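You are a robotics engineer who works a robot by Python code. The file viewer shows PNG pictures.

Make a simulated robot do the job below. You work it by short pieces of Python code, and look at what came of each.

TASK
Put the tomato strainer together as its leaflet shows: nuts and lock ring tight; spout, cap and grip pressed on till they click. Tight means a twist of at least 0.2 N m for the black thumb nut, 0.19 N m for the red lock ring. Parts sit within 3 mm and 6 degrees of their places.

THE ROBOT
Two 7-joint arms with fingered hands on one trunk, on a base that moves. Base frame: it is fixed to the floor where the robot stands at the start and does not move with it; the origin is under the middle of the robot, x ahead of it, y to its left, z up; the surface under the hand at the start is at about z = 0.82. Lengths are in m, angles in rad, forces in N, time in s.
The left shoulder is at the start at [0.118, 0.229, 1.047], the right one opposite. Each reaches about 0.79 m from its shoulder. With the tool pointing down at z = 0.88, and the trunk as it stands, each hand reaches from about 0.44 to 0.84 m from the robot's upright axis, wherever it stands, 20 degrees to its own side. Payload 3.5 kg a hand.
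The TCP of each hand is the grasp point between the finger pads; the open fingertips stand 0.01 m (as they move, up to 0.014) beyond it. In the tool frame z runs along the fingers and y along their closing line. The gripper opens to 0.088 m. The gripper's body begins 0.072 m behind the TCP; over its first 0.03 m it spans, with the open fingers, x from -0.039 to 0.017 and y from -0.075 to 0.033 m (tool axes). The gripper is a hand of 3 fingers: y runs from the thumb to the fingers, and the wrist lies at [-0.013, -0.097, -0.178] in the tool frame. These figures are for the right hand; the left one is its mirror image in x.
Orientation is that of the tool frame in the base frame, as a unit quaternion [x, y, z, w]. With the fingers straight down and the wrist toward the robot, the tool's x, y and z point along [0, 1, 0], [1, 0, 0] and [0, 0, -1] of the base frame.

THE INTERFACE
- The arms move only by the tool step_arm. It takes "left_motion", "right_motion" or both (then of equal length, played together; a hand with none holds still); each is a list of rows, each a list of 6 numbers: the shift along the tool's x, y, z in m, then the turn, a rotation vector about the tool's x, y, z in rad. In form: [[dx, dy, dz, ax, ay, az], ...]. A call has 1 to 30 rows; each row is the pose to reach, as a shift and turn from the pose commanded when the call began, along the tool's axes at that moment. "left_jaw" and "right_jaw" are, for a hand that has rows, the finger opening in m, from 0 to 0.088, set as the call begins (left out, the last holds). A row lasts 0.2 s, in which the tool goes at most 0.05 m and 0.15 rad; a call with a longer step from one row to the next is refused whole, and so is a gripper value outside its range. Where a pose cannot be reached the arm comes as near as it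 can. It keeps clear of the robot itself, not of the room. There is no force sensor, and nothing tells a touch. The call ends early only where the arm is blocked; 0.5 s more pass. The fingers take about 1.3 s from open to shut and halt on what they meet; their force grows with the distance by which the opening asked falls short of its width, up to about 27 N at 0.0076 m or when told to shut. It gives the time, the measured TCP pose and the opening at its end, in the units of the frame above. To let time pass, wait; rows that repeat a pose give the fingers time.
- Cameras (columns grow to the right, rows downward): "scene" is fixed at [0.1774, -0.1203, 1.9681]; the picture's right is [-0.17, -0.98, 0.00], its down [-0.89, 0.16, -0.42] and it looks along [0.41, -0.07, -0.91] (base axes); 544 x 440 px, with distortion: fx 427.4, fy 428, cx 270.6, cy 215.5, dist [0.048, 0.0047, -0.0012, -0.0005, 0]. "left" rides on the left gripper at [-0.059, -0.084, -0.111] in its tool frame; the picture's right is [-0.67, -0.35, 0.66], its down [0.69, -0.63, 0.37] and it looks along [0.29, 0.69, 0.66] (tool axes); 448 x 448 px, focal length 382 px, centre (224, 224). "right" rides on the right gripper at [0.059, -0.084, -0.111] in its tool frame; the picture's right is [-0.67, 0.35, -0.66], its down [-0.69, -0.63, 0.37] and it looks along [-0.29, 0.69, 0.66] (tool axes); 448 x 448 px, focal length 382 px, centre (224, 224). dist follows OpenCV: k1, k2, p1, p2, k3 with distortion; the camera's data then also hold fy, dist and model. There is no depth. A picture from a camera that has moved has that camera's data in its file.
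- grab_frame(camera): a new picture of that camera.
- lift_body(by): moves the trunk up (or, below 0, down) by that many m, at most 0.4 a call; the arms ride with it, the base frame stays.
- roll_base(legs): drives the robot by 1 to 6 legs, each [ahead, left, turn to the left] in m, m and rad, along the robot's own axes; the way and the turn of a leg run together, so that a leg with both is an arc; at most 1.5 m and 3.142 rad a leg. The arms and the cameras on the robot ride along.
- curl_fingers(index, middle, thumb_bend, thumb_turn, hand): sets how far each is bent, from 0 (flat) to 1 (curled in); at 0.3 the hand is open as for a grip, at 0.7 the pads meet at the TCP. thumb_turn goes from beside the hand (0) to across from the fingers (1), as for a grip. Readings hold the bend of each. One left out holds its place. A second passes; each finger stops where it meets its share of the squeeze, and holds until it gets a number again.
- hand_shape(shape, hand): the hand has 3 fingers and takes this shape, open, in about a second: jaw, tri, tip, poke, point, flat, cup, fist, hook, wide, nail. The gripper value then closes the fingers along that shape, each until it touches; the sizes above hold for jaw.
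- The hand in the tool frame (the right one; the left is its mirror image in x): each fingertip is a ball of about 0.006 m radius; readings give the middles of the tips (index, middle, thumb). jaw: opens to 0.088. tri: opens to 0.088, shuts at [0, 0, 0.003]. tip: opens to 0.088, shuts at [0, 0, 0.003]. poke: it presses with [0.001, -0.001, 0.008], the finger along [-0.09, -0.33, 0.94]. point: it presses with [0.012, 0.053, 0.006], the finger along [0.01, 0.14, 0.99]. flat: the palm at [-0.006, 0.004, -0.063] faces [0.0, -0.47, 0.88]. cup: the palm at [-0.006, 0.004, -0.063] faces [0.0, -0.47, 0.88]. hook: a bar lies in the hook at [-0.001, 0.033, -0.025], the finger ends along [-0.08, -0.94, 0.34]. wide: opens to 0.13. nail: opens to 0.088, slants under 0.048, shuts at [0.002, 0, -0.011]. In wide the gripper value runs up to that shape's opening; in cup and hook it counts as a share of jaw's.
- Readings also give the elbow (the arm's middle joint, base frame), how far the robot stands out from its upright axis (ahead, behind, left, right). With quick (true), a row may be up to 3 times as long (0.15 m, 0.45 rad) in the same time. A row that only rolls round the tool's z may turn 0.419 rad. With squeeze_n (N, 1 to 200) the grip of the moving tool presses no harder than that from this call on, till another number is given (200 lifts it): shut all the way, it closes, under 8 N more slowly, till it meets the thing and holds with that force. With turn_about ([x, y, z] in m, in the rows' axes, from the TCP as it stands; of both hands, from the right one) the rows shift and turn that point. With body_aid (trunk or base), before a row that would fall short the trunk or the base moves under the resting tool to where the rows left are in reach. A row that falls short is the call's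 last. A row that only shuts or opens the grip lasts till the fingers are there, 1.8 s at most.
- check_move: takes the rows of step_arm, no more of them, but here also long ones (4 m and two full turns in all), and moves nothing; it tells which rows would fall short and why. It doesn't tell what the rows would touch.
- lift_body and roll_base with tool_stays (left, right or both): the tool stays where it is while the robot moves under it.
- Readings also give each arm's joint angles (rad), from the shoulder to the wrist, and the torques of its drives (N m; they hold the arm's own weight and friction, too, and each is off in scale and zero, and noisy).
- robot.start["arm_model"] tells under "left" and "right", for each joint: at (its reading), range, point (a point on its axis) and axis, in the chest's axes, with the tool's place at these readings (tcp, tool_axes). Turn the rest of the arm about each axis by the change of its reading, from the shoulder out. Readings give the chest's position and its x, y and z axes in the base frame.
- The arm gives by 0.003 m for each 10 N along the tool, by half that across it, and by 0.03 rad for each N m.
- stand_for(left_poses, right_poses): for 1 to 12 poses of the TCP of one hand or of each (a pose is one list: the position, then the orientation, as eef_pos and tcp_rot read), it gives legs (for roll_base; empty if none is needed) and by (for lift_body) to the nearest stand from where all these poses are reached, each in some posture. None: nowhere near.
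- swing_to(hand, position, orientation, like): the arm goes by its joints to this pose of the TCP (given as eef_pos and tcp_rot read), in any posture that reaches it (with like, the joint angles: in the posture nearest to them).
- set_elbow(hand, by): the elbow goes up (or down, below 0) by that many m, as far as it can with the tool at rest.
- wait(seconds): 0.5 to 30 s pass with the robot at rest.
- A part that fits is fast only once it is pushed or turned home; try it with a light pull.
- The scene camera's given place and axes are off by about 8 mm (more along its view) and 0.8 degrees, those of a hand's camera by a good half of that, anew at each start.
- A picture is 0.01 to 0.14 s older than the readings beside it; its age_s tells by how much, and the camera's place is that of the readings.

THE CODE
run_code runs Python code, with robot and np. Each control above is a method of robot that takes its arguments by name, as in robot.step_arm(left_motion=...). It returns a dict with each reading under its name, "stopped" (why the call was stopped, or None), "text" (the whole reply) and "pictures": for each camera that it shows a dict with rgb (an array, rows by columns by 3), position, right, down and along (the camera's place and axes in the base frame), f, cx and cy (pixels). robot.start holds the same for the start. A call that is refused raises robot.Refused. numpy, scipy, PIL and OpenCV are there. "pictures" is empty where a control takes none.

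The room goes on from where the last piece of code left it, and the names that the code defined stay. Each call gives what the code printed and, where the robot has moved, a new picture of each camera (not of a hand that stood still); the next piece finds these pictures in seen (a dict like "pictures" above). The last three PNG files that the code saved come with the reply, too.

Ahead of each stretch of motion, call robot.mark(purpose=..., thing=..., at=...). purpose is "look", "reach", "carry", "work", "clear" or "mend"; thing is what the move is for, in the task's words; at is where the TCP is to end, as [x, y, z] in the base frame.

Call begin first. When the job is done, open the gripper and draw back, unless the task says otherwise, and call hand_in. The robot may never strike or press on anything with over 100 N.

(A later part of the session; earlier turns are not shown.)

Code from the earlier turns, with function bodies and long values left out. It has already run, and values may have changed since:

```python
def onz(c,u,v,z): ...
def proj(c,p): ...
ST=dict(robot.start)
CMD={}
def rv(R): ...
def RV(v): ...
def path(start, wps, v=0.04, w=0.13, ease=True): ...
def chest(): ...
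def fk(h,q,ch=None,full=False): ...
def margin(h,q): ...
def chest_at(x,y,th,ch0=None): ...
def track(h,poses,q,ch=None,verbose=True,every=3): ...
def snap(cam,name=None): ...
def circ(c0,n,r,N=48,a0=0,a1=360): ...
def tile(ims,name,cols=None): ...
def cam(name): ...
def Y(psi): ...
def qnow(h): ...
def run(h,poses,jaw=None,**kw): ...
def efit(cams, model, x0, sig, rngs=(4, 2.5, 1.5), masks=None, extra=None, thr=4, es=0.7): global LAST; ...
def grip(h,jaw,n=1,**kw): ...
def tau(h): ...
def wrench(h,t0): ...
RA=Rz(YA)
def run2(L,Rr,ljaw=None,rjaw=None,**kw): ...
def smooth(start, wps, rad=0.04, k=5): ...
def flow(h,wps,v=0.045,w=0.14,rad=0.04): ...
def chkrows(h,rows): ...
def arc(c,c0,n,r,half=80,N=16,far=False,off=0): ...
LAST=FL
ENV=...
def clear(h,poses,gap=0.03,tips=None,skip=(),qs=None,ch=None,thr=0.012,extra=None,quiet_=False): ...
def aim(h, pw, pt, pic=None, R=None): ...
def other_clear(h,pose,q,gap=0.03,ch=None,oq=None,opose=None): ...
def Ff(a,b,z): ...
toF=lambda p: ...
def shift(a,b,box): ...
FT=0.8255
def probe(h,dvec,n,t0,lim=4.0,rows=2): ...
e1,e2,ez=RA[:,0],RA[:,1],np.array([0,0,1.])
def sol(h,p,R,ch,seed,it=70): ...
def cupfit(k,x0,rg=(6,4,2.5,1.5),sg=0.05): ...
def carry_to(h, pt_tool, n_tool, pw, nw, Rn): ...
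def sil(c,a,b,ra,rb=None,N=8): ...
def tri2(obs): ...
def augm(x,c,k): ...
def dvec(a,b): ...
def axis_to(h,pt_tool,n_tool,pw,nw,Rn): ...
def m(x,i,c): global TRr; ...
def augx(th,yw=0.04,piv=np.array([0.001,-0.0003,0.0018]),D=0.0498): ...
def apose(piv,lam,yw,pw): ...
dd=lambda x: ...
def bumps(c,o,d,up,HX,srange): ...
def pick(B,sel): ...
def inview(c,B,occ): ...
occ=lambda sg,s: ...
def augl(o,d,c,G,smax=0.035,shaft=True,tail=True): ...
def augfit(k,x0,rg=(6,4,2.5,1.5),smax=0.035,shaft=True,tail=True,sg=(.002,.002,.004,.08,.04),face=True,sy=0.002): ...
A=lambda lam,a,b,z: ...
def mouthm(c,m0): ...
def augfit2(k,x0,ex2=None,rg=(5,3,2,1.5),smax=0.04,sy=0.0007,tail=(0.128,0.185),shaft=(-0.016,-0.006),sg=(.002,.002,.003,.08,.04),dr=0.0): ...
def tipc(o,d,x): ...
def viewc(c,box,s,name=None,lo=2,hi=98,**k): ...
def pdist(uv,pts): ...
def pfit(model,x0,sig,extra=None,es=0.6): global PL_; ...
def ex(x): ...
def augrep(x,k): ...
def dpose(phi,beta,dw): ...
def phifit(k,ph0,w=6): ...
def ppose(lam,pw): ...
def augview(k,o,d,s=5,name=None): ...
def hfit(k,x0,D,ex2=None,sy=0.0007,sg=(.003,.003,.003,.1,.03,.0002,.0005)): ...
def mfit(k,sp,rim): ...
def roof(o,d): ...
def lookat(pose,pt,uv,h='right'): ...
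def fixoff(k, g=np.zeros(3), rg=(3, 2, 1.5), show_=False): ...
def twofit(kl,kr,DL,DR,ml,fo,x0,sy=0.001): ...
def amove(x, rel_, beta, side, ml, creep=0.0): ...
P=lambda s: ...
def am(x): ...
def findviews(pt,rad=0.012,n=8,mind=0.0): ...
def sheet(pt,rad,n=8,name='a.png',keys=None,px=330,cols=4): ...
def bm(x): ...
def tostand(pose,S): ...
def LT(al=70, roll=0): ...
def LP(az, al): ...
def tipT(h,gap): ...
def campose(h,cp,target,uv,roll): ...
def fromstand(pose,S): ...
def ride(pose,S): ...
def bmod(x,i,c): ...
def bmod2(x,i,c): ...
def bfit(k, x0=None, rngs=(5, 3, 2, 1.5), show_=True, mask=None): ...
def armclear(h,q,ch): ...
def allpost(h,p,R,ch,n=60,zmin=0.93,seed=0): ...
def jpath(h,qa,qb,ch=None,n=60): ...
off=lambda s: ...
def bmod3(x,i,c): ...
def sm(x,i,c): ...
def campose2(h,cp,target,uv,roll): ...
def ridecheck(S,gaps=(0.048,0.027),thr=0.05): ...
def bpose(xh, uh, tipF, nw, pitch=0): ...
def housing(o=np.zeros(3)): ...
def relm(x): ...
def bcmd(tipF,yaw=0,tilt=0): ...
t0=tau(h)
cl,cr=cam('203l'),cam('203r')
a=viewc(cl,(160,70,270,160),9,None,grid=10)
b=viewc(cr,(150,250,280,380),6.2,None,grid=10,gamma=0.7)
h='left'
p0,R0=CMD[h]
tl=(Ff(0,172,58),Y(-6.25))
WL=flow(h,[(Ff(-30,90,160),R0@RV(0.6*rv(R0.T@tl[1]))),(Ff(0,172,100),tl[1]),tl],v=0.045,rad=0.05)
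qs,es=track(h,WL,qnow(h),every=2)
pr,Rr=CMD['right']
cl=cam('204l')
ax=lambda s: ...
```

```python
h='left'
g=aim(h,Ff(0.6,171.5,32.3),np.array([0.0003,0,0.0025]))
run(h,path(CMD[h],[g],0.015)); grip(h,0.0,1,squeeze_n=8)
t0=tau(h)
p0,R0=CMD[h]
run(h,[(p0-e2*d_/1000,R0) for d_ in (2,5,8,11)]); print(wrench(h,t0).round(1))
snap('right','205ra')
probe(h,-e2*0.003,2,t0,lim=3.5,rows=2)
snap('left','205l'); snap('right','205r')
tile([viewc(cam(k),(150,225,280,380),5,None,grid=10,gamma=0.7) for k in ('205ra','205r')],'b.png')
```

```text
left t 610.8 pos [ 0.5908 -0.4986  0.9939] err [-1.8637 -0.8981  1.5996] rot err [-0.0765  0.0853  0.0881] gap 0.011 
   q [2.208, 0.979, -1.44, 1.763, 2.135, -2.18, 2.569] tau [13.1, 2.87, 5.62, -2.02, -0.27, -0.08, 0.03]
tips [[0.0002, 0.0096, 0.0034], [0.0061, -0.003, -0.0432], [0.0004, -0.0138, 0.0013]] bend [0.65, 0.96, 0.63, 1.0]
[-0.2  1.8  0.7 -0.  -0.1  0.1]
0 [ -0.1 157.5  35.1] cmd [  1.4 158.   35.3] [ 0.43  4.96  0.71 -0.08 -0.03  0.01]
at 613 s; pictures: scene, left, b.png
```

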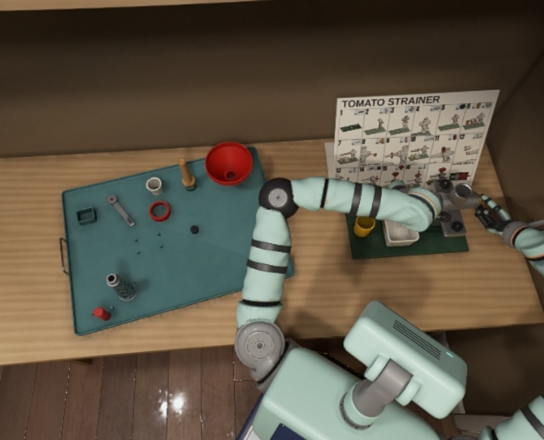

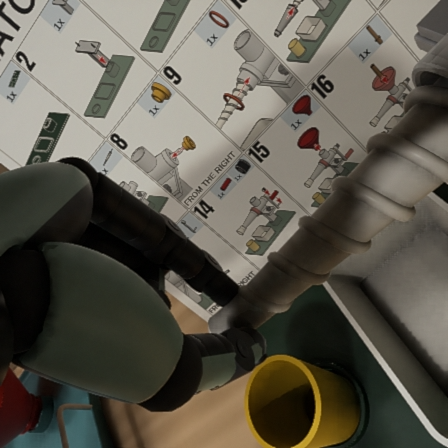

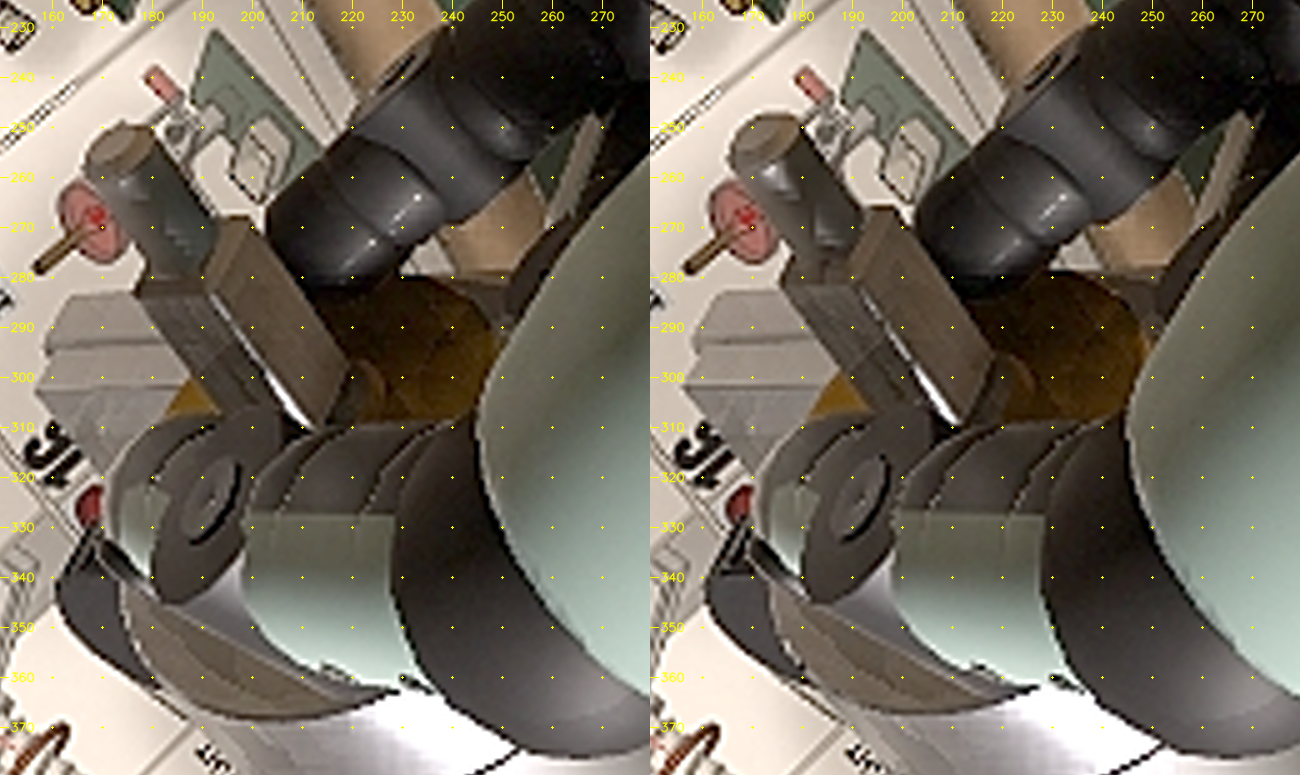

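```python
ENV['auger']=('c',Ff(0,57.5,33),Ff(0,169,33),0.0165,0.008); ENV['bush']=('c',Ff(0,-51,33),Ff(0,-59,33),0.016,0.016)
def LH(al,roll):
    # left hand, u=(sin al,0,cos al) -> -e2 ; roll=0: y=-ez (handshake); roll=+90: y=-e1?, roll=-90: y=+e1
    y=RV(e2*np.radians(roll))@-ez; u=-e2; w=np.cross(y,u); a=np.radians(al)
    z=u*np.cos(a)-w*np.sin(a); x=u*np.sin(a)+w*np.cos(a); return np.c_[x,y,z]
R=LH(38,0); print((RA.T@R).round(2),np.linalg.det(R)); print((RA.T@LH(38,-90)).round(2))
ch=chest(); qc=qnow('left'); GA=np.array([0.6,-0.1935,0.8315])
def best(h,p,R,ch,seeds,tips,skip=()):
    out=[]
    for s in seeds:
        q,e=sol(h,p,R,ch,s,it=50)
        if e<1e-3:
            c_=clear(h,[(p,R)],tips=tips,qs=[q],ch=ch,skip=skip,quiet_=True); c_=[o for o in c_ if not(o[1] in('tray','table') and 'tip' in o[3])][0]
            out.append((round(margin(h,q).min(),2),q.round(2),fk(h,q,ch,True)[2][3].round(2),float(c_[0]),c_[1],c_[3]))
    return sorted(out,key=lambda o:-o[0])[:1]
for al in (38,-50):
    print('pick',al)
    for az in (-135,-110,-90,-70,-45):
        print('  ',az,best('left',GA,LP(az,al),ch,[qc,np.array([1.6,1.3,-0.8,2.1,2.0,-1.8,1.5])],tipT('left',0.062),('gasket',)))
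    print('place',al)
    for roll in (-120,-90,-60,-30,0,30):
        for e_ in (44,175):
            print('  ',roll,e_,best('left',Ff(0,e_,33),LH(al,roll),ch,[qc,np.array([1.6,1.0,-1.2,1.5,1.2,-1.0,1.2])],tipT('left',0.046),('collar','barrel')))
```

```text
[[-0.79  0.    0.62]
 [-0.62  0.   -0.79]
 [ 0.   -1.    0.  ]] 0.9999999999999998
[[-0.    1.    0.  ]
 [-0.62 -0.   -0.79]
 [-0.79 -0.    0.62]]
pick 38
   -135 [(np.float64(0.21), array([ 1.97,  2.36, -2.16,  2.22,  2.6 , -0.59, -0.15]), array([0.44, 0.16, 1.09]), -0.1, 'rimright', 'indextip')]
   -110 [(np.float64(0.03), array([ 1.58,  2.41, -1.93,  2.48,  0.81, -0.11,  1.65]), array([0.42, 0.15, 1.13]), 12.1, 'rimright', 'indextip')]
   -90 []
   -70 []
   -45 []
place 38
   -120 44 [(np.float64(0.74), array([ 0.97,  0.34, -0.49,  1.38,  0.56,  0.71,  1.05]), array([ 0.5 , -0.21,  0.8 ]), -74.1, 'table', 'upper')]
   -120 175 [(np.float64(0.7), array([ 0.68,  0.66, -0.44,  1.81,  0.77,  0.69,  1.  ]), array([ 0.52, -0.08,  0.79]), -73.1, 'table', 'fore')]
   -90 44 [(np.float64(0.14), array([ 0.76, -0.26, -0.01,  1.66,  0.25,  0.02,  1.49]), array([ 0.34, -0.27,  0.76]), -69.2, 'table', 'fore')]
   -90 175 [(np.float64(0.43), array([ 0.48,  0.06, -0.09,  2.08, -0.32, -0.18,  2.46]), array([ 0.37, -0.15,  0.72]), -67.1, 'table', 'fore')]
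   -60 44 [(np.float64(0.04), array([ 0.77, -0.36, -0.09,  1.85, -0.42, -0.7 ,  2.74]), array([ 0.31, -0.28,  0.77]), -63.4, 'table', 'fore')]
   -60 175 [(np.float64(0.22), array([ 0.52, -0.18, -0.08,  2.29,  0.01, -0.92,  2.6 ]), array([ 0.32, -0.2 ,  0.73]), -71.2, 'table', 'fore')]
   -30 44 []
   -30 175 [(np.float64(0.11), array([ 1.28,  1.03, -0.84,  2.39,  2.76,  1.87,  0.3 ]), array([ 0.61, -0.12,  0.95]), 15.0, 'auger', 'thumbtip')]
   0 44 []
   0 175 []
   30 44 [(np.float64(0.77), array([ 2.19,  0.96, -1.59,  1.64,  1.94, -0.97, -1.76]), array([ 0.58, -0.2 ,  1.15]), 5.2, 'auger', 'middletip')]
   30 175 [(np.float64(0.45), array([ 2.16,  1.4 , -1.55,  2.07,  1.94, -0.99, -1.77]), array([ 0.59, -0.07,  1.15]), 15.0, 'auger', 'thumbtip')]
pick -50
   -135 []
   -110 []
   -90 [(np.float64(0.18), array([ 2.34,  1.12, -2.38,  2.33,  2.17, -2.2 ,  2.71]), array([ 0.59, -0.15,  1.17]), 4.3, 'rimright', 'index')]
   -70 [(np.float64(0.13), array([ 2.36,  1.06, -2.44,  2.12,  2.42, -2.13,  2.71]), array([ 0.58, -0.16,  1.17]), 3.6, 'rimright', 'thumbtip')]
   -45 [(np.float64(0.05), array([ 2.35,  1.05, -2.52,  1.88,  2.73, -2.13,  2.75]), array([ 0.58, -0.17,  1.17]), -2.6, 'rimright', 'thumbtip')]
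place -50
   -120 44 [(np.float64(0.62), array([ 1.37,  0.46, -0.67,  1.89,  0.56, -2.  ,  2.27]), array([ 0.55, -0.26,  0.9 ]), 1.3, 'auger', 'middletip')]
   -120 175 [(np.float64(0.17), array([ 1.09,  0.66, -0.43,  2.35,  0.76, -2.18,  2.23]), array([ 0.57, -0.17,  0.86]), -19.9, 'gasket', 'upper')]
   -90 44 [(np.float64(0.31), array([ 1.78,  0.81, -1.02,  1.76,  1.36, -1.78,  2.69]), array([ 0.6 , -0.23,  1.05]), 1.3, 'auger', 'middletip')]
   -90 175 [(np.float64(0.26), array([ 1.73,  1.27, -1.02,  2.2 ,  1.48, -1.68,  2.74]), array([ 0.62, -0.1 ,  1.08]), 15.1, 'auger', 'thumbtip')]
   -60 44 [(np.float64(0.49), array([ 1.95,  0.9 , -1.19,  1.5 ,  1.9 , -1.46,  2.51]), array([ 0.6 , -0.22,  1.1 ]), 1.3, 'auger', 'middletip')]
   -60 175 [(np.float64(0.52), array([ 1.89,  1.34, -1.2 ,  1.93,  1.99, -1.38,  2.49]), array([ 0.61, -0.08,  1.11]), 15.1, 'auger', 'thumbtip')]
   -30 44 [(np.float64(0.49), array([ 1.84,  0.81, -1.02,  1.15,  2.37, -1.63,  2.41]), array([ 0.6 , -0.24,  1.06]), 1.3, 'auger', 'middletip')]
   -30 175 [(np.float64(0.34), array([ 1.76,  1.27, -1.1 ,  1.62,  2.52, -1.51,  2.35]), array([ 0.62, -0.1 ,  1.08]), 15.1, 'auger', 'thumbtip')]
   0 44 [(np.float64(0.22), array([ 1.7 ,  0.59, -0.63,  0.76,  2.64, -2.04,  2.6 ]), array([ 0.58, -0.28,  1.01]), 1.3, 'auger', 'middletip')]
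   0 175 [(np.float64(0.03), array([ 1.43,  1.01, -0.6 ,  1.33,  2.83, -1.97,  2.67]), array([ 0.62, -0.14,  0.99]), 15.1, 'auger', 'thumbtip')]
   30 44 [(np.float64(0.07), array([ 1.81,  0.33,  0.56,  0.11,  2.11, -2.57,  2.89]), array([ 0.54, -0.32,  1.03]), 0.5, 'leaflet', 'wrist')]
   30 175 []
at 613 s; pictures: none, as the robot has not moved
```

```python
seedsP=[np.array([1.97,2.2,-2.0,2.1,2.6,-0.6,-0.15]),np.array([1.5,1.8,-1.2,1.6,2.4,-1.2,0.3]),np.array([1.6,1.7,-1.6,1.8,1.0,0.6,1.3])]
seedsH=[np.array([2.19,0.96,-1.59,1.64,1.94,-0.97,-1.76])]
for Q in [(0.09,-0.15,-0.45),(0.08,-0.18,-0.5)]:
    ch=chest_at(*Q); print(Q)
    for az in (-130,-120,-105): print(' gasket',az,best('left',GA,LP(az,38),ch,seedsP,tipT('left',0.058),('gasket',)))
    for az in (-180,-150,-120,-90,-60,-30): print(' screen',az,best('left',np.array([0.541,0.2125,0.885]),LP(az,75),ch,seedsP+seedsH,None,('screen',)))
    for az in (-150,-120,-90,-60): print(' ring',az,best('left',np.array([0.7596,0.105,0.837]),LP(az,42),ch,seedsP,tipT('left',0.07),('ring',)))
    for roll in (15,30,60,90):
        print(' place38',roll,best('left',Ff(0,44,33),LH(38,roll),ch,seedsH,tipT('left',0.046),('collar','barrel')))
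    for roll in (0,30,60,90):
        print(' place75',roll,best('left',Ff(0,100,33),LH(75,roll),ch,seedsH,None,('collar','barrel','auger')))
```

```text
(0.09, -0.15, -0.45)
 gasket -130 [(np.float64(0.25), array([ 1.76,  1.69, -1.78,  2.26,  1.6 , -0.25,  0.96]), array([0.52, 0.21, 1.09]), 3.4, 'rimright', 'indextip')]
 gasket -120 [(np.float64(0.15), array([ 1.59,  1.71, -1.6 ,  2.36,  0.93, -0.39,  1.8 ]), array([0.52, 0.22, 1.08]), 7.8, 'rimright', 'indextip')]
 gasket -105 [(np.float64(0.03), array([ 1.02,  1.63, -0.93,  2.48,  0.84, -0.86,  2.25]), array([0.52, 0.23, 1.04]), 15.7, 'rimright', 'indextip')]
 screen -180 []
 screen -150 [(np.float64(0.2), array([ 0.68,  1.95, -1.5 ,  1.22, -0.93,  2.67,  0.83]), array([0.45, 0.27, 1.09]), 3.9, 'handleL', 'wrist')]
 screen -120 [(np.float64(0.44), array([ 0.92,  2.12, -1.99,  1.46, -0.21,  2.2 ,  1.14]), array([0.41, 0.27, 1.13]), 29.5, 'rimleft', 'flange')]
 screen -90 [(np.float64(0.29), array([ 0.79,  2.28, -2.09,  1.81,  0.36,  1.88,  1.17]), array([0.38, 0.26, 1.17]), 12.6, 'grip', 'thumb')]
 screen -60 [(np.float64(0.21), array([ 0.56,  2.35, -2.06,  2.2 ,  0.87,  1.83,  0.94]), array([0.38, 0.24, 1.2 ]), 0.0, 'grip', 'palm')]
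 screen -30 []
 ring -150 [(np.float64(0.62), array([ 1.37,  1.49, -1.61,  0.66, -0.84,  2.06,  1.4 ]), array([0.55, 0.19, 1.03]), -3.4, 'spout', 'middle')]
 ring -120 [(np.float64(0.7), array([ 1.2 ,  1.86, -1.52,  1.28, -0.29,  1.19,  1.99]), array([0.48, 0.25, 1.08]), 6.0, 'spout', 'index')]
 ring -90 [(np.float64(0.47), array([ 0.87,  2.1 , -1.3 ,  1.74,  0.37,  0.46,  2.11]), array([0.43, 0.26, 1.14]), 11.1, 'spout', 'indextip')]
 ring -60 [(np.float64(0.22), array([ 0.12,  2.34, -0.73,  2.06,  2.41,  0.48,  0.67]), array([0.45, 0.2 , 1.2 ]), 13.9, 'screen', 'fore')]
 place38 15 [(np.float64(0.65), array([ 2.13,  0.25, -1.32,  1.08,  1.64, -1.13, -1.88]), array([ 0.52, -0.2 ,  1.1 ]), 5.2, 'auger', 'middletip')]
 place38 30 [(np.float64(0.6), array([ 2.08,  0.19, -1.13,  0.89,  1.87, -1.26, -2.  ]), array([ 0.52, -0.21,  1.08]), 5.2, 'auger', 'middletip')]
 place38 60 []
 place38 90 []
 place75 0 [(np.float64(0.47), array([ 2.3 ,  0.07, -1.54,  1.05,  1.6 , -1.7 , -0.99]), array([ 0.47, -0.24,  1.12]), 58.0, 'tub', 'middle')]
 place75 30 [(np.float64(0.42), array([ 2.27,  0.02, -1.28,  0.64,  2.01, -1.77, -1.34]), array([ 0.46, -0.24,  1.11]), 59.3, 'neck', 'middletip')]
 place75 60 []
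 place75 90 []
(0.08, -0.18, -0.5)
 gasket -130 [(np.float64(0.25), array([ 1.58,  1.86, -1.65,  2.27,  2.1 , -0.27,  0.41]), array([0.49, 0.19, 1.1 ]), 3.4, 'rimright', 'indextip')]
 gasket -120 [(np.float64(0.15), array([ 1.15,  1.89, -1.21,  2.37,  1.18, -0.27,  1.46]), array([0.48, 0.2 , 1.1 ]), 7.8, 'rimright', 'indextip')]
 gasket -105 [(np.float64(0.08), array([-0.22,  2.48, -0.04,  2.43,  2.49,  0.56,  0.23]), array([0.49, 0.09, 1.21]), 15.7, 'rimright', 'indextip')]
 screen -180 []
 screen -150 []
 screen -120 [(np.float64(0.23), array([ 0.45,  2.01, -1.8 ,  1.25, -0.34,  2.63,  0.74]), array([0.45, 0.22, 1.11]), 29.5, 'rimleft', 'flange')]
 screen -90 [(np.float64(0.28), array([ 0.87,  2.21, -2.29,  1.62,  0.29,  2.1 ,  1.1 ]), array([0.4 , 0.23, 1.15]), 12.6, 'grip', 'thumb')]
 screen -60 [(np.float64(0.27), array([ 0.57,  2.29, -2.18,  2.05,  0.82,  1.97,  0.97]), array([0.4 , 0.21, 1.18]), 0.0, 'grip', 'palm')]
 screen -30 [(np.float64(0.07), array([ 0.48,  2.35, -2.08,  2.45,  1.33,  1.96,  0.77]), array([0.4 , 0.19, 1.2 ]), 1.5, 'grip', 'palm')]
 ring -150 []
 ring -120 [(np.float64(0.7), array([ 1.09,  1.87, -1.53,  1.12, -0.24,  1.37,  1.83]), array([0.48, 0.21, 1.08]), 6.0, 'spout', 'index')]
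 ring -90 [(np.float64(0.44), array([ 0.88,  2.13, -1.44,  1.62,  0.41,  0.64,  1.99]), array([0.43, 0.22, 1.14]), 11.1, 'spout', 'indextip')]
 ring -60 [(np.float64(0.31), array([ 0.66,  2.26, -1.24,  2.  ,  2.31,  0.32,  0.67]), array([0.42, 0.2 , 1.18]), 9.3, 'screen', 'fore')]
 place38 15 [(np.float64(0.85), array([ 2.12,  0.46, -1.37,  1.33,  1.62, -1.13, -1.77]), array([ 0.55, -0.2 ,  1.11]), 5.2, 'auger', 'middletip')]
 place38 30 [(np.float64(0.83), array([ 2.05,  0.43, -1.21,  1.18,  1.88, -1.23, -1.88]), array([ 0.55, -0.2 ,  1.09]), 5.2, 'auger', 'middletip')]
 place38 60 [(np.float64(0.64), array([ 1.95,  0.24, -0.77,  0.72,  2.19, -1.63, -1.93]), array([ 0.53, -0.24,  1.06]), 5.2, 'auger', 'middletip')]
 place38 90 []
 place75 0 [(np.float64(0.67), array([ 2.3 ,  0.27, -1.59,  1.33,  1.63, -1.75, -0.85]), array([ 0.49, -0.25,  1.14]), 58.0, 'tub', 'middle')]
 place75 30 [(np.float64(0.7), array([ 2.24,  0.3 , -1.37,  1.03,  2.06, -1.76, -1.18]), array([ 0.5 , -0.24,  1.13]), 59.3, 'neck', 'middletip')]
 place75 60 []
 place75 90 []
at 613 s; pictures: none, as the robot has not moved
```

```python
Q_=(0.08,-0.18,-0.5); chQ=chest_at(*Q_)
start=ride((CMD['left'][0]+[0,0,0.06],CMD['left'][1]),Q_); q_s=sol('left',*start,chQ,qnow('left'))[0]
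def trial(pickR,placeR,pk=GA,e_=180,verbose=False):
    W1=path(start,[(pk+[0,0,0.07],pickR),(pk,pickR)]); q1,e1_=track('left',W1,q_s,chQ,verbose=False)
    W2=path((pk,pickR),[(pk+[0,0,0.06],pickR),(Ff(0,e_+60,45),placeR),(Ff(0,44,33),placeR)]); q2,e2_=track('left',W2,q1[-1],chQ,verbose=verbose)
    return 'pick',q1[-1].round(2),'%.3f'%e1_.max(),'place',q2[-1].round(2),'%.3f'%e2_.max(),'elb min z %.2f'%min(fk('left',q,chQ,True)[2][3][2] for q in np.vstack([q1,q2])),len(W2)
for az in (-130,-115):
    for roll in (-30,0,30,60): print(38,az,roll,*trial(LP(az,38),LH(38,roll)))
for az in (-130,-110,-90):
    for roll in (-90,-60,-30): print(-50,az,roll,*trial(LP(az,-50),LH(-50,roll)))
```

```text
38 -130 -30 pick [ 1.37  1.86 -1.42  2.27  2.09 -0.28  0.44] 0.000 place [ 1.08 -0.38 -0.13  1.58  0.08 -1.14  2.98] 0.058 elb min z 0.75 24
38 -130 0 pick [ 1.37  1.86 -1.42  2.27  2.09 -0.28  0.44] 0.000 place [ 1.35 -0.38  0.25  1.33  0.49 -1.41  2.98] 0.121 elb min z 0.77 27
38 -130 30 pick [ 1.37  1.86 -1.42  2.27  2.09 -0.28  0.44] 0.000 place [ 2.35  0.61 -2.05  1.53  2.84 -0.01  2.98] 0.116 elb min z 1.09 30
38 -130 60 pick [ 1.37  1.86 -1.42  2.27  2.09 -0.28  0.44] 0.000 place [ 1.9   0.16 -0.52  0.71  1.99 -1.76 -1.88] 0.000 elb min z 0.97 32
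38 -115 -30 pick [ 1.38  1.9  -1.46  2.42  0.81 -0.34  1.89] 0.000 place [ 1.08 -0.38 -0.13  1.58  0.08 -1.14  2.98] 0.058 elb min z 0.75 23
38 -115 0 pick [ 1.38  1.9  -1.46  2.42  0.81 -0.34  1.89] 0.000 place [ 1.35 -0.38  0.25  1.33  0.49 -1.41  2.98] 0.121 elb min z 0.78 26
38 -115 30 pick [ 1.38  1.9  -1.46  2.42  0.81 -0.34  1.89] 0.000 place [ 2.35  0.61 -2.05  1.53  2.84 -0.01  2.98] 0.116 elb min z 1.09 28
38 -115 60 pick [ 1.38  1.9  -1.46  2.42  0.81 -0.34  1.89] 0.000 place [ 1.97  0.69 -1.65  1.52  2.84 -0.13  2.98] 0.176 elb min z 1.07 31
-50 -130 -90 pick [ 2.39  0.81 -2.3   2.46  1.56 -1.98  2.35] 0.000 place [ 1.98  0.38 -1.15  1.32  1.29 -1.53  2.51] 0.000 elb min z 1.07 21
-50 -130 -60 pick [ 2.39  0.81 -2.3   2.46  1.56 -1.98  2.35] 0.000 place [ 2.11  0.39 -1.27  0.98  1.97 -1.36  2.26] 0.000 elb min z 1.10 22
-50 -130 -30 pick [ 2.39  0.81 -2.3   2.46  1.56 -1.98  2.35] 0.000 place [ 2.14  0.06 -0.75  0.09  2.19 -1.8   2.01] 0.006 elb min z 1.07 24
-50 -110 -90 pick [ 2.34  0.75 -2.2   2.26  1.96 -2.1   2.48] 0.000 place [ 1.99  0.39 -1.16  1.32  1.3  -1.52  2.51] 0.000 elb min z 1.07 20
-50 -110 -60 pick [ 2.34  0.75 -2.2   2.26  1.96 -2.1   2.48] 0.000 place [ 2.11  0.39 -1.28  0.98  1.97 -1.36  2.25] 0.000 elb min z 1.10 21
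-50 -110 -30 pick [ 2.34  0.75 -2.2   2.26  1.96 -2.1   2.48] 0.000 place [ 2.14  0.06 -0.74  0.09  2.19 -1.8   2.01] 0.006 elb min z 1.07 23
-50 -90 -90 pick [ 2.39  0.65 -2.27  2.04  2.25 -2.03  2.5 ] 0.000 place [ 2.01  0.39 -1.19  1.32  1.31 -1.5   2.51] 0.000 elb min z 1.08 20
-50 -90 -60 pick [ 2.39  0.65 -2.27  2.04  2.25 -2.03  2.5 ] 0.000 place [ 2.12  0.39 -1.29  0.98  1.98 -1.35  2.25] 0.000 elb min z 1.11 20
-50 -90 -30 pick [ 2.39  0.65 -2.27  2.04  2.25 -2.03  2.5 ] 0.000 place [ 2.14  0.06 -0.74  0.09  2.19 -1.8   2.01] 0.006 elb min z 1.07 22
at 613 s; pictures: none, as the robot has not moved
```

```python
ims=[]
for k in ('193r','194r','192l','189l'):
    c=cam(k); u=proj(c,np.array([GA,GA]))[0]; print(k,u)
    if k[-1]=='r': ims.append(viewc(c,(u[0]-45,u[1]-35,u[0]+45,u[1]+38),10,None,grid=10,gamma=0.8))
tile(ims,'a.png')
sheet(GA,0.04,8,'b.png')
```

```text
193r [136.9759 223.8672]
194r [136.7599 202.1767]
192l [434.6431 412.1839]
189l [556.7007  77.6416]
at 613 s; pictures: a.png, b.png
```

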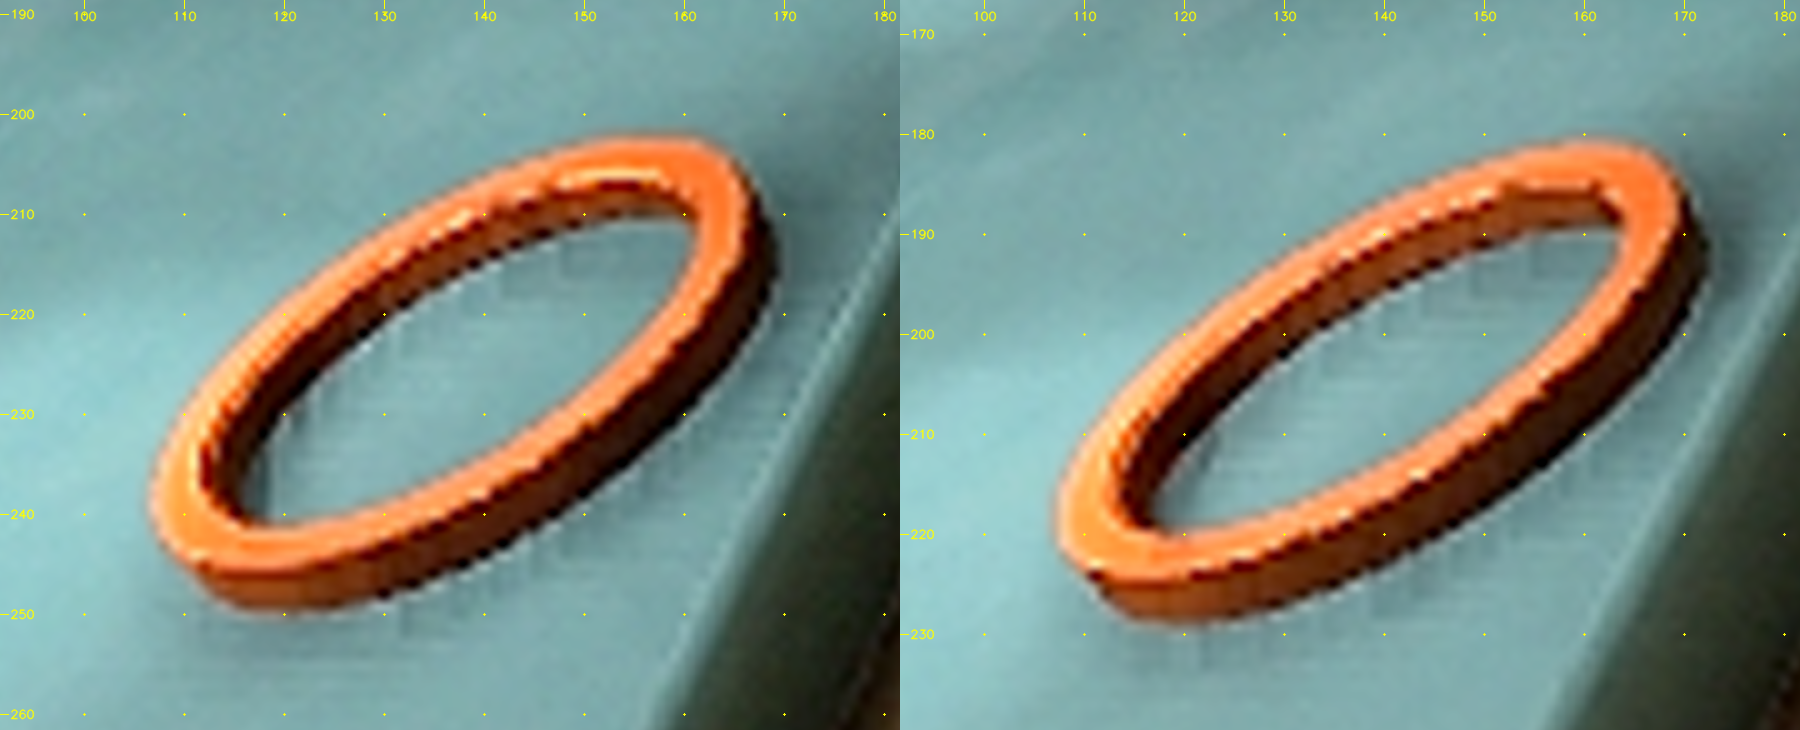

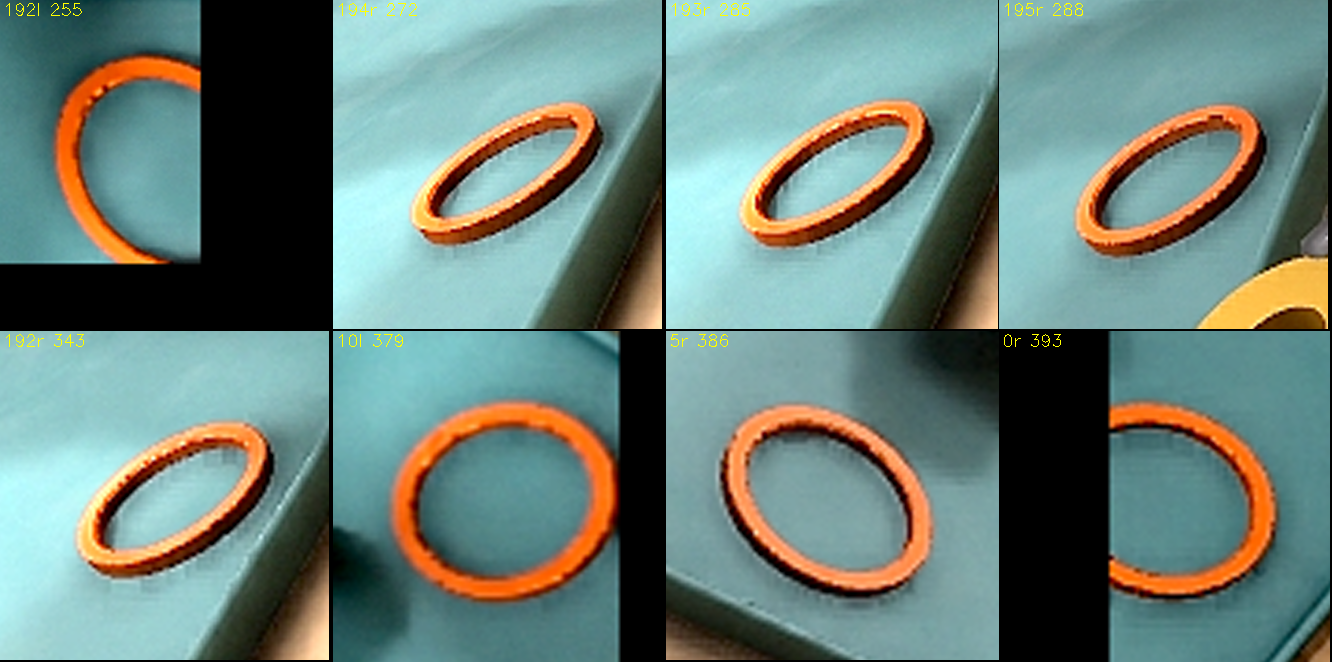

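```python
cs=[cam(k) for k in ('193r','194r','5r','192l')]
def gm(x,i,c):
    o=np.array([x[0],x[1],FT])+np.r_[x[5+2*i:7+2*i],0]; T=o+ez*x[2]
    L=[arc(c,T,ez,x[3],80,24,far=True),arc(c,o,ez,x[3],80,24),arc(c,T,ez,x[4],60,16),arc(c,o,ez,x[4],60,16,far=True)]
    if i<2: L.append(arc(c,T,ez,x[3],55,16))
    return L
xg_=efit(cs,gm,np.r_[0.6,-0.1935,0.004,0.025,0.0207,np.zeros(8)],np.r_[.003,.003,.002,.001,.001,[.0015]*8],rngs=(3,2,1.5,1.2))
ims=[]
for (c,ls,pts) in LAST:
    u=proj(c,np.array([GA,GA]))[0]; ims.append(viewc(c,(u[0]-45,u[1]-45,u[0]+45,u[1]+45),7,None,lines=ls,pts=pts))
tile(ims,'a.png',2)
```

```text
fit [ 0.6022 -0.1916  0.0019  0.0256  0.0205  0.0019  0.0017  0.0016 -0.0001 -0.0021  0.0001 -0.0008 -0.0013] 
 sd [0.0007 0.0007 0.0001 0.0001 0.0001 0.0007 0.0007 0.0007 0.0007 0.0007 0.0007 0.0007 0.0007] n 295 rms 0.50
at 613 s; pictures: a.png
```

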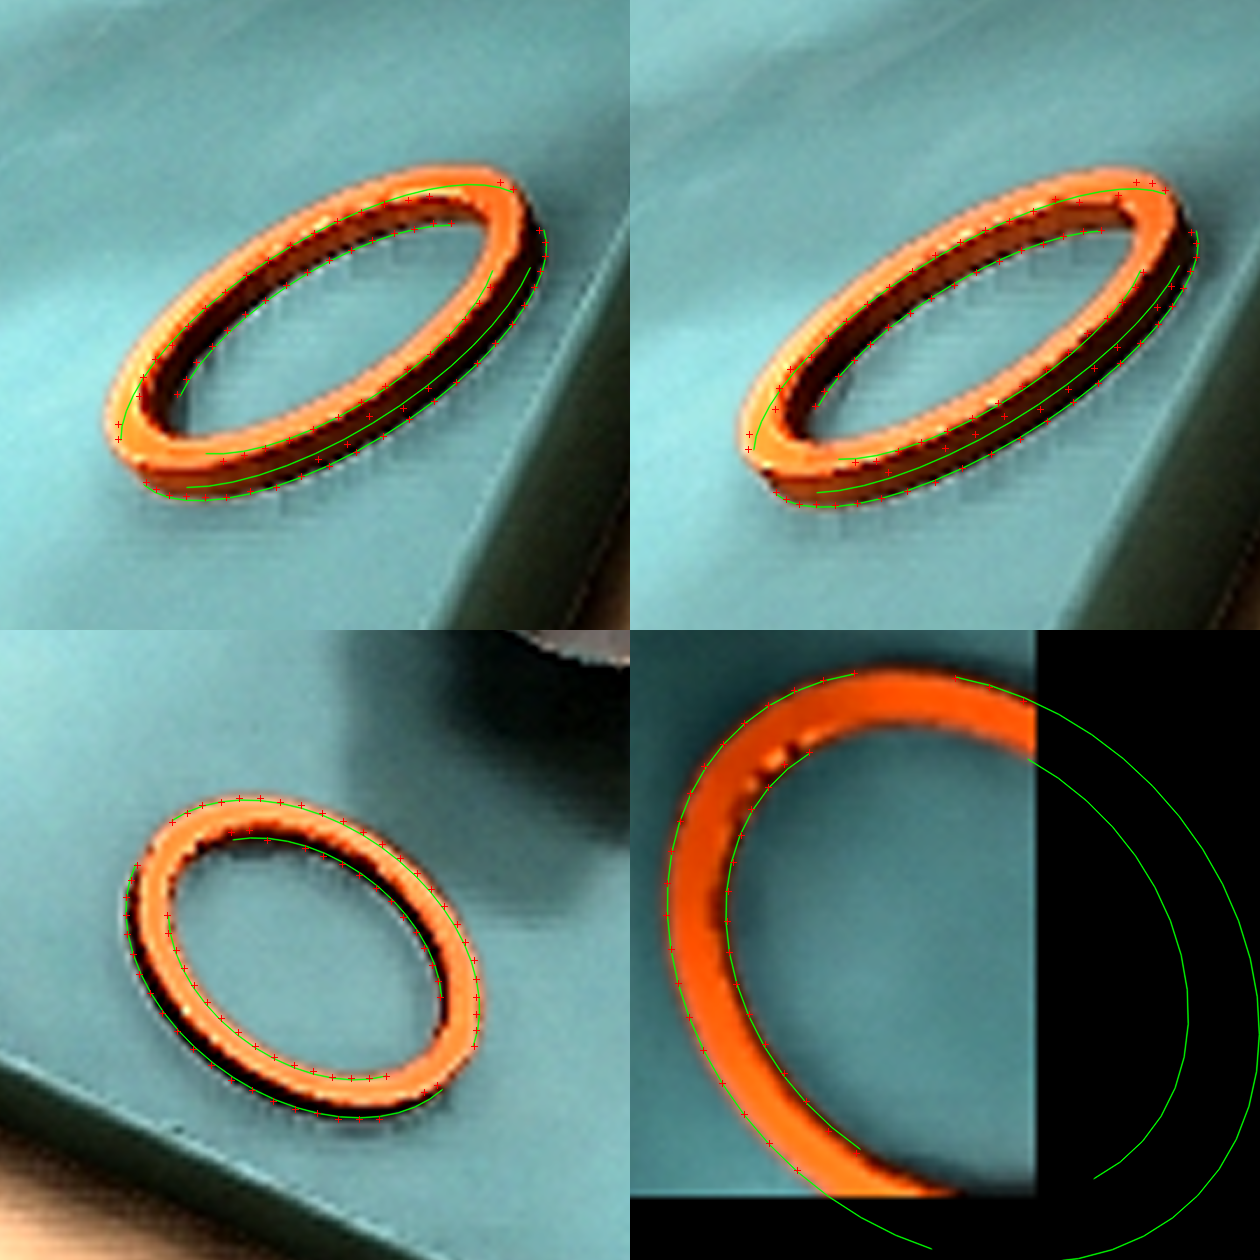

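```python
GA=np.array([0.6015,-0.1925,0.8315]); ch=chest()
def tipM(h,gap):
    s=1 if h=='right' else -1; y=gap/2+0.006
    return np.array([[0,y,0.003],[-0.009*s,0.052,0.001],[0,-y,0.002]])
for roll in (-90,-75,-60):
    print(roll,best('left',Ff(0,44,33),LH(-38,roll),ch,[qnow('left')],tipM('left',0.051),('collar',)),best('left',Ff(0,200,33),LH(-38,roll),ch,[qnow('left')],tipM('left',0.051),()))
for az in (-120,-105,-90,-75): print(az,best('left',GA,LP(az,-38),ch,[qnow('left')],tipM('left',0.06),('gasket',)))
pl=(Ff(0,44,33),LH(-38,-75)); ql=sol('left',*pl,ch,qnow('left'))[0]; qr0=qnow('right')
for cpF in [(-270,30,30),(-250,-20,30)]:
  for uv in [(130,150),(224,90),(100,240)]:
    for roll in range(-180,180,20):
        po=campose('right',Ff(*cpF),Ff(0,70,33),uv,roll); q,er=sol('right',*po,ch,np.array([1.6,1.0,-1.3,1.9,-0.8,0.3,-1.5]),it=45)
        if er>1e-3: continue
        c=clear('right',[po],tips=tipT('right',0.03),qs=[q],ch=ch,quiet_=True)[0]
        oc=other_clear('right',po,q,0.03,ch,ql,pl)
        if c[0]>20 and oc[0]>0.04: print(cpF,uv,roll,'mg %.2f'%margin('right',q).min(),q.round(2),c[0],c[1],c[3],oc[0],toF(po[0]).round(0),'rot %.0f'%np.degrees(np.linalg.norm(rv(CMD['right'][1].T@po[1]))))
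```

```text
.] rot 47
(-270, 30, 30) (130, 150) 140 mg 0.07 [ 1.33  1.02 -1.17  2.45 -0.13 -1.09 -1.15] 32.8 rightwall upper 0.071 [-141.  108.   54.] rot 46
(-270, 30, 30) (130, 150) 160 mg 0.04 [ 1.28  0.97 -1.    2.47  0.07 -1.15 -0.96] 38.6 rightwall upper 0.062 [-139.   96.   72.] rot 53
(-270, 30, 30) (224, 90) -180 mg 0.09 [ 1.07  0.65 -0.65  2.42  0.11 -1.38 -0.87] 92.1 rightwall upper 0.062 [-139.   43.  107.] rot 78
(-270, 30, 30) (224, 90) -160 mg 0.10 [ 1.11  0.64 -0.55  2.41  0.36 -1.54 -0.59] 85.7 nutN indextip 0.072 [-135.   18.  100.] rot 91
(-270, 30, 30) (224, 90) -140 mg 0.14 [ 1.15  0.7  -0.48  2.38  0.61 -1.62 -0.26] 71.0 nutN indextip 0.078 [-132.   -4.   85.] rot 106
(-270, 30, 30) (224, 90) -120 mg 0.19 [ 1.18  0.82 -0.45  2.33  0.82 -1.58  0.05] 54.1 nutN indextip 0.083 [-129.  -19.   64.] rot 122
(-270, 30, 30) (224, 90) -100 mg 0.25 [ 1.18  0.93 -0.45  2.27  0.99 -1.44  0.29] 38.5 nutN indextip 0.089 [-128.  -25.   38.] rot 139
(-270, 30, 30) (224, 90) -80 mg 0.09 [ 1.92  1.4  -1.46  2.23 -2.77  0.75 -2.56] 29.4 rightwall upper 0.09 [-128.  -23.   12.] rot 155
(-270, 30, 30) (224, 90) -60 mg 0.28 [ 1.83  1.41 -1.44  2.17 -2.58  0.53 -2.36] 26.4 plate indextip 0.09 [-130.  -12.  -12.] rot 173
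(-270, 30, 30) (224, 90) -40 mg 0.40 [ 1.69  1.4  -1.36  2.12 -2.36  0.34 -2.23] 24.8 rightwall upper 0.091 [-132.    6.  -31.] rot 170
(-270, 30, 30) (224, 90) -20 mg 0.43 [ 1.55  1.37 -1.29  2.08 -2.1   0.18 -2.16] 22.2 rightwall upper 0.094 [-135.   30.  -42.] rot 153
(-270, 30, 30) (224, 90) 40 mg 0.41 [ 1.26  1.21 -1.18  2.11 -1.61 -0.26 -1.72] 21.7 rightwall upper 0.107 [-146.  102.  -23.] rot 104
(-270, 30, 30) (224, 90) 60 mg 0.36 [ 1.2   1.14 -1.15  2.15 -1.36 -0.4  -1.66] 25.5 rightwall upper 0.101 [-149.  117.   -1.] rot 90
(-270, 30, 30) (224, 90) 80 mg 0.31 [ 1.15  1.07 -1.13  2.21 -1.12 -0.55 -1.57] 30.0 table wrist 0.085 [-150.  124.   24.] rot 77
(-270, 30, 30) (224, 90) 100 mg 0.24 [ 1.12  0.99 -1.07  2.27 -0.88 -0.7  -1.47] 38.5 table wrist 0.072 [-150.  122.   51.] rot 67
(-270, 30, 30) (224, 90) 120 mg 0.18 [ 1.08  0.9  -0.99  2.33 -0.64 -0.86 -1.37] 52.9 rightwall upper 0.064 [-149.  111.   75.] rot 62
(-270, 30, 30) (224, 90) 140 mg 0.13 [ 1.05  0.8  -0.89  2.38 -0.39 -1.02 -1.25] 68.2 rightwall upper 0.06 [-146.   93.   93.] rot 62
(-270, 30, 30) (224, 90) 160 mg 0.10 [ 1.05  0.71 -0.77  2.41 -0.14 -1.19 -1.09] 83.0 rightwall upper 0.06 [-143.   69.  105.] rot 68
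(-270, 30, 30) (100, 240) -180 mg 0.03 [ 1.56  1.1  -1.13  2.48  0.46 -1.14 -0.61] 27.0 rightwall upper 0.067 [-132.   91.   53.] rot 56
(-270, 30, 30) (100, 240) -160 mg 0.06 [ 1.52  1.14 -1.    2.45  0.56 -1.02 -0.4 ] 22.9 rightwall upper 0.061 [-131.   81.   66.] rot 72
(-270, 30, 30) (100, 240) -100 mg 0.24 [ 1.2   1.14 -0.57  2.28  0.84 -0.65  0.03] 21.9 rightwall upper 0.073 [-124.   37.   75.] rot 127
(-270, 30, 30) (100, 240) -80 mg 0.30 [ 1.06  1.06 -0.43  2.21  0.97 -0.6   0.1 ] 31.5 rightwall upper 0.076 [-122.   23.   68.] rot 145
(-270, 30, 30) (100, 240) -60 mg 0.18 [ 1.1   1.2  -0.59  2.17 -2.68  0.36 -2.63] 30.1 rightwall upper 0.08 [-121.   13.   56.] rot 164
(-270, 30, 30) (100, 240) -40 mg 0.31 [ 0.95  1.07 -0.45  2.13 -2.55  0.36 -2.56] 42.7 rightwall upper 0.083 [-120.    7.   41.] rot 177
(-270, 30, 30) (100, 240) -20 mg 0.14 [ 2.12  1.35 -2.08  2.13 -0.84 -0.88 -2.86] 31.6 nutN indextip 0.084 [-119.    6.   25.] rot 158
(-270, 30, 30) (100, 240) 0 mg 0.31 [ 1.85  1.35 -1.83  2.14 -0.79 -0.86 -2.69] 22.4 rightwall upper 0.085 [-120.   11.   10.] rot 139
(-270, 30, 30) (100, 240) 60 mg 0.26 [ 1.63  1.2  -1.69  2.25 -0.44 -1.11 -1.99] 20.8 rightwall upper 0.093 [-125.   50.  -14.] rot 83
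(-270, 30, 30) (100, 240) 80 mg 0.20 [ 1.61  1.15 -1.65  2.31 -0.29 -1.18 -1.76] 23.7 rightwall upper 0.097 [-128.   66.  -12.] rot 66
(-270, 30, 30) (100, 240) 100 mg 0.14 [ 1.59  1.11 -1.58  2.37 -0.14 -1.24 -1.53] 27.0 rightwall upper 0.1 [-130.   80.   -4.] rot 51
(-270, 30, 30) (100, 240) 120 mg 0.09 [ 1.58  1.08 -1.49  2.42  0.03 -1.28 -1.29] 29.8 rightwall upper 0.1 [-132.   90.    8.] rot 40
(-270, 30, 30) (100, 240) 140 mg 0.05 [ 1.58  1.06 -1.38  2.46  0.19 -1.28 -1.06] 31.0 rightwall upper 0.092 [-133.   96.   22.] rot 36
(-270, 30, 30) (100, 240) 160 mg 0.03 [ 1.58  1.07 -1.26  2.48  0.33 -1.23 -0.83] 30.1 rightwall upper 0.079 [-133.   96.   38.] rot 43
(-250, -20, 30) (130, 150) -180 mg 0.14 [ 1.23  1.16 -0.83  2.37  0.13 -0.64 -0.76] 21.6 rightwall upper 0.068 [-129.   55.   86.] rot 61
(-250, -20, 30) (130, 150) -160 mg 0.17 [ 1.25  1.18 -0.76  2.34  0.34 -0.64 -0.55] 20.1 rightwall upper 0.07 [-123.   36.   93.] rot 76
(-250, -20, 30) (130, 150) -100 mg 0.40 [ 1.33  1.28 -0.76  2.11  0.87 -0.42 -0.04] 20.3 rightwall upper 0.08 [-103.  -18.   70.] rot 127
(-250, -20, 30) (130, 150) -80 mg 0.49 [ 1.39  1.32 -0.88  2.03  1.04 -0.28  0.08] 21.4 rightwall upper 0.08 [-99. -28.  51.] rot 146
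(-250, -20, 30) (130, 150) -60 mg 0.47 [ 1.61  1.39 -1.24  1.96 -2.39  0.03 -2.52] 23.4 rightwall upper 0.079 [-98. -31.  30.] rot 164
(-250, -20, 30) (130, 150) 60 mg 0.49 [ 1.2   1.21 -1.11  2.02 -1.76 -0.24 -1.28] 24.9 rightwall upper 0.096 [-129.   58.  -21.] rot 87
(-250, -20, 30) (130, 150) 80 mg 0.41 [ 1.03  1.13 -0.91  2.1  -1.3  -0.14 -1.54] 36.4 plate index 0.098 [-135.   73.   -7.] rot 71
(-250, -20, 30) (130, 150) 100 mg 0.32 [ 1.13  1.16 -1.03  2.19 -0.93 -0.32 -1.45] 29.2 rightwall upper 0.095 [-139.   83.   12.] rot 57
(-250, -20, 30) (130, 150) 120 mg 0.24 [ 1.16  1.16 -1.04  2.27 -0.63 -0.44 -1.31] 26.4 rightwall upper 0.088 [-140.   86.   33.] rot 48
(-250, -20, 30) (130, 150) 140 mg 0.18 [ 1.18  1.16 -0.98  2.34 -0.36 -0.53 -1.16] 24.8 rightwall upper 0.079 [-139.   81.   54.] rot 45
(-250, -20, 30) (130, 150) 160 mg 0.14 [ 1.2   1.15 -0.9   2.37 -0.1  -0.6  -0.98] 23.5 rightwall upper 0.07 [-135.   71.   72.] rot 50
(-250, -20, 30) (224, 90) -180 mg 0.17 [ 1.07  0.9  -0.61  2.35  0.12 -0.92 -0.83] 48.6 rightwall upper 0.071 [-124.   19.  107.] rot 74
(-250, -20, 30) (224, 90) -160 mg 0.19 [ 1.14  0.95 -0.58  2.32  0.39 -1.04 -0.56] 39.1 rightwall upper 0.072 [-115.   -5.  101.] rot 86
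(-250, -20, 30) (224, 90) -140 mg 0.25 [ 1.22  1.04 -0.59  2.26  0.62 -1.05 -0.29] 28.3 rightwall upper 0.075 [-108.  -26.   85.] rot 101
(-250, -20, 30) (224, 90) -120 mg 0.34 [ 1.3   1.14 -0.65  2.18  0.83 -0.96 -0.07] 20.3 rightwall upper 0.081 [-103.  -40.   64.] rot 116
(-250, -20, 30) (224, 90) 40 mg 0.17 [ 0.79  0.67 -0.29  1.84 -1.4   0.9  -2.83] 33.0 table fore 0.097 [-143.   75.  -23.] rot 109
(-250, -20, 30) (224, 90) 60 mg 0.46 [ 0.72  0.62 -0.3   1.92 -1.32  0.76 -2.54] 24.7 table fore 0.099 [-148.   90.   -1.] rot 93
(-250, -20, 30) (224, 90) 80 mg 0.50 [ 0.68  0.57 -0.31  2.01 -1.31  0.59 -2.16] 26.3 table wrist 0.093 [-151.   96.   24.] rot 80
(-250, -20, 30) (224, 90) 100 mg 0.40 [ 0.7   0.67 -0.43  2.11 -1.19  0.23 -1.74] 34.7 table wrist 0.081 [-151.   94.   51.] rot 69
(-250, -20, 30) (224, 90) 120 mg 0.30 [ 0.83  0.83 -0.61  2.21 -0.85 -0.2  -1.45] 53.2 table wrist 0.072 [-147.   83.   75.] rot 62
(-250, -20, 30) (224, 90) 140 mg 0.22 [ 0.91  0.87 -0.66  2.29 -0.48 -0.49 -1.29] 63.3 rightwall upper 0.069 [-141.   66.   94.] rot 60
(-250, -20, 30) (224, 90) 160 mg 0.18 [ 0.99  0.88 -0.65  2.34 -0.17 -0.73 -1.08] 55.6 rightwall upper 0.069 [-133.   43.  105.] rot 65
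(-250, -20, 30) (100, 240) -140 mg 0.26 [ 1.63  1.37 -1.14  2.25  0.49 -0.26 -0.32] 22.5 rightwall upper 0.068 [-119.   45.   74.] rot 86
(-250, -20, 30) (100, 240) -120 mg 0.35 [ 1.64  1.39 -1.15  2.16  0.6  -0.11 -0.15] 24.5 rightwall upper 0.068 [-114.   30.   78.] rot 104
(-250, -20, 30) (100, 240) -100 mg 0.44 [ 1.65  1.4  -1.19  2.07  0.69  0.04  0.01] 25.1 rightwall upper 0.069 [-109.   15.   75.] rot 123
(-250, -20, 30) (100, 240) -80 mg 0.52 [ 1.63  1.39 -1.22  1.99  0.74  0.17  0.22] 23.8 rightwall upper 0.073 [-104.    2.   68.] rot 142
(-250, -20, 30) (100, 240) -60 mg 0.40 [ 1.59  1.37 -1.24  1.92 -2.19 -0.27 -2.61] 21.6 rightwall upper 0.075 [-100.   -8.   56.] rot 161
at 613 s; pictures: none, as the robot has not moved
```

```python
for roll in (-90,-75,-60):
    print(roll,best('left',Ff(0,44,33),LH(-38,roll),ch,[qnow('left')],tipM('left',0.051),('collar',)),best('left',Ff(0,200,33),LH(-38,roll),ch,[qnow('left')],tipM('left',0.051),()))
for az in (-120,-105,-90,-75): print(az,best('left',GA,LP(az,-38),ch,[qnow('left')],tipM('left',0.06),('gasket',)))
VR=campose('right',Ff(-250,-10,32),Ff(0,65,33),(130,150),110)
pr,Rr=CMD['right']
WR=[(pr-e2*0.001,Rr),(pr-e2*0.002,Rr)]+path((pr-e2*0.002,Rr),smooth((pr-e2*0.002,Rr),[(pr-e2*0.012-e1*0.06,Rr),(Ff(-135,-20,35),Rr@RV(0.4*rv(Rr.T@VR[1]))),VR],0.04),0.04,0.13)
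qs,es=track('right',WR,qnow('right'),every=3); clear('right',WR,tips=tipT('right',0.022),qs=qs,thr=0.03,skip=('shaft','bush')); chkrows('right',WR)
```

```text
-90 [(np.float64(0.43), array([ 1.41,  0.59, -0.57,  1.86,  1.03, -1.89,  2.57]), array([ 0.58, -0.24,  0.93]), 3.9, 'barrel', 'thumbtip')] [(np.float64(0.17), array([ 1.35,  1.33, -0.69,  2.34,  1.26, -1.57,  2.76]), array([ 0.62, -0.05,  1.02]), 30.9, 'auger', 'indextip')]
-75 [(np.float64(0.23), array([ 1.73,  0.9 , -1.  ,  1.78,  1.38, -1.51,  2.78]), array([ 0.61, -0.2 ,  1.04]), 3.9, 'barrel', 'thumbtip')] [(np.float64(0.26), array([ 1.66,  1.48, -1.01,  2.24,  1.49, -1.27,  2.74]), array([ 0.61, -0.04,  1.08]), 30.9, 'auger', 'indextip')]
-60 [(np.float64(0.29), array([ 1.84,  0.96, -1.12,  1.67,  1.65, -1.32,  2.71]), array([ 0.61, -0.19,  1.07]), 3.9, 'barrel', 'thumbtip')] [(np.float64(0.39), array([ 1.75,  1.51, -1.11,  2.12,  1.78, -1.16,  2.61]), array([ 0.6 , -0.03,  1.1 ]), 30.9, 'auger', 'indextip')]
-120 []
-105 []
-90 [(np.float64(0.08), array([ 2.29,  1.35, -2.26,  2.43,  2.04, -2.23,  2.75]), array([ 0.59, -0.08,  1.15]), 11.2, 'rimright', 'index')]
-75 [(np.float64(0.19), array([ 2.35,  1.27, -2.34,  2.29,  2.22, -2.15,  2.81]), array([ 0.59, -0.1 ,  1.17]), 11.3, 'rimright', 'thumbtip')]
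0 [ 0.5616 -0.7349  0.9898] [ 2.4   0.96 -2.26  1.44 -0.08  0.46 -1.18] err 0.0000 elbow [ 0.12 -0.7   1.19]
3 [ 0.5062 -0.7338  0.9899] [ 2.38  1.2  -2.16  1.68 -0.41  0.38 -0.96] err 0.0000 elbow [ 0.06 -0.73  1.18]
6 [ 0.4443 -0.6708  0.9907] [ 2.16  1.47 -1.96  2.15 -0.5  -0.13 -0.98] err 0.0000 elbow [-0.02 -0.75  1.14]
9 [ 0.4448 -0.6002  0.9839] [ 1.72  1.34 -1.63  2.28 -0.65 -0.59 -1.02] err 0.0000 elbow [ 0.01 -0.77  1.07]
11 [ 0.4489 -0.5657  0.9802] [ 1.58  1.22 -1.55  2.27 -0.76 -0.75 -1.06] err 0.0000 elbow [ 0.03 -0.77  1.03]
clear: [(8.8, 'barrel', 0, 'indextip'), (18.1, 'rightwall', 10, 'upper'), (28.7, 'plate', 5, 'indextip')]
right 12 rows: every row is in reach
at 613 s; pictures: scene
```

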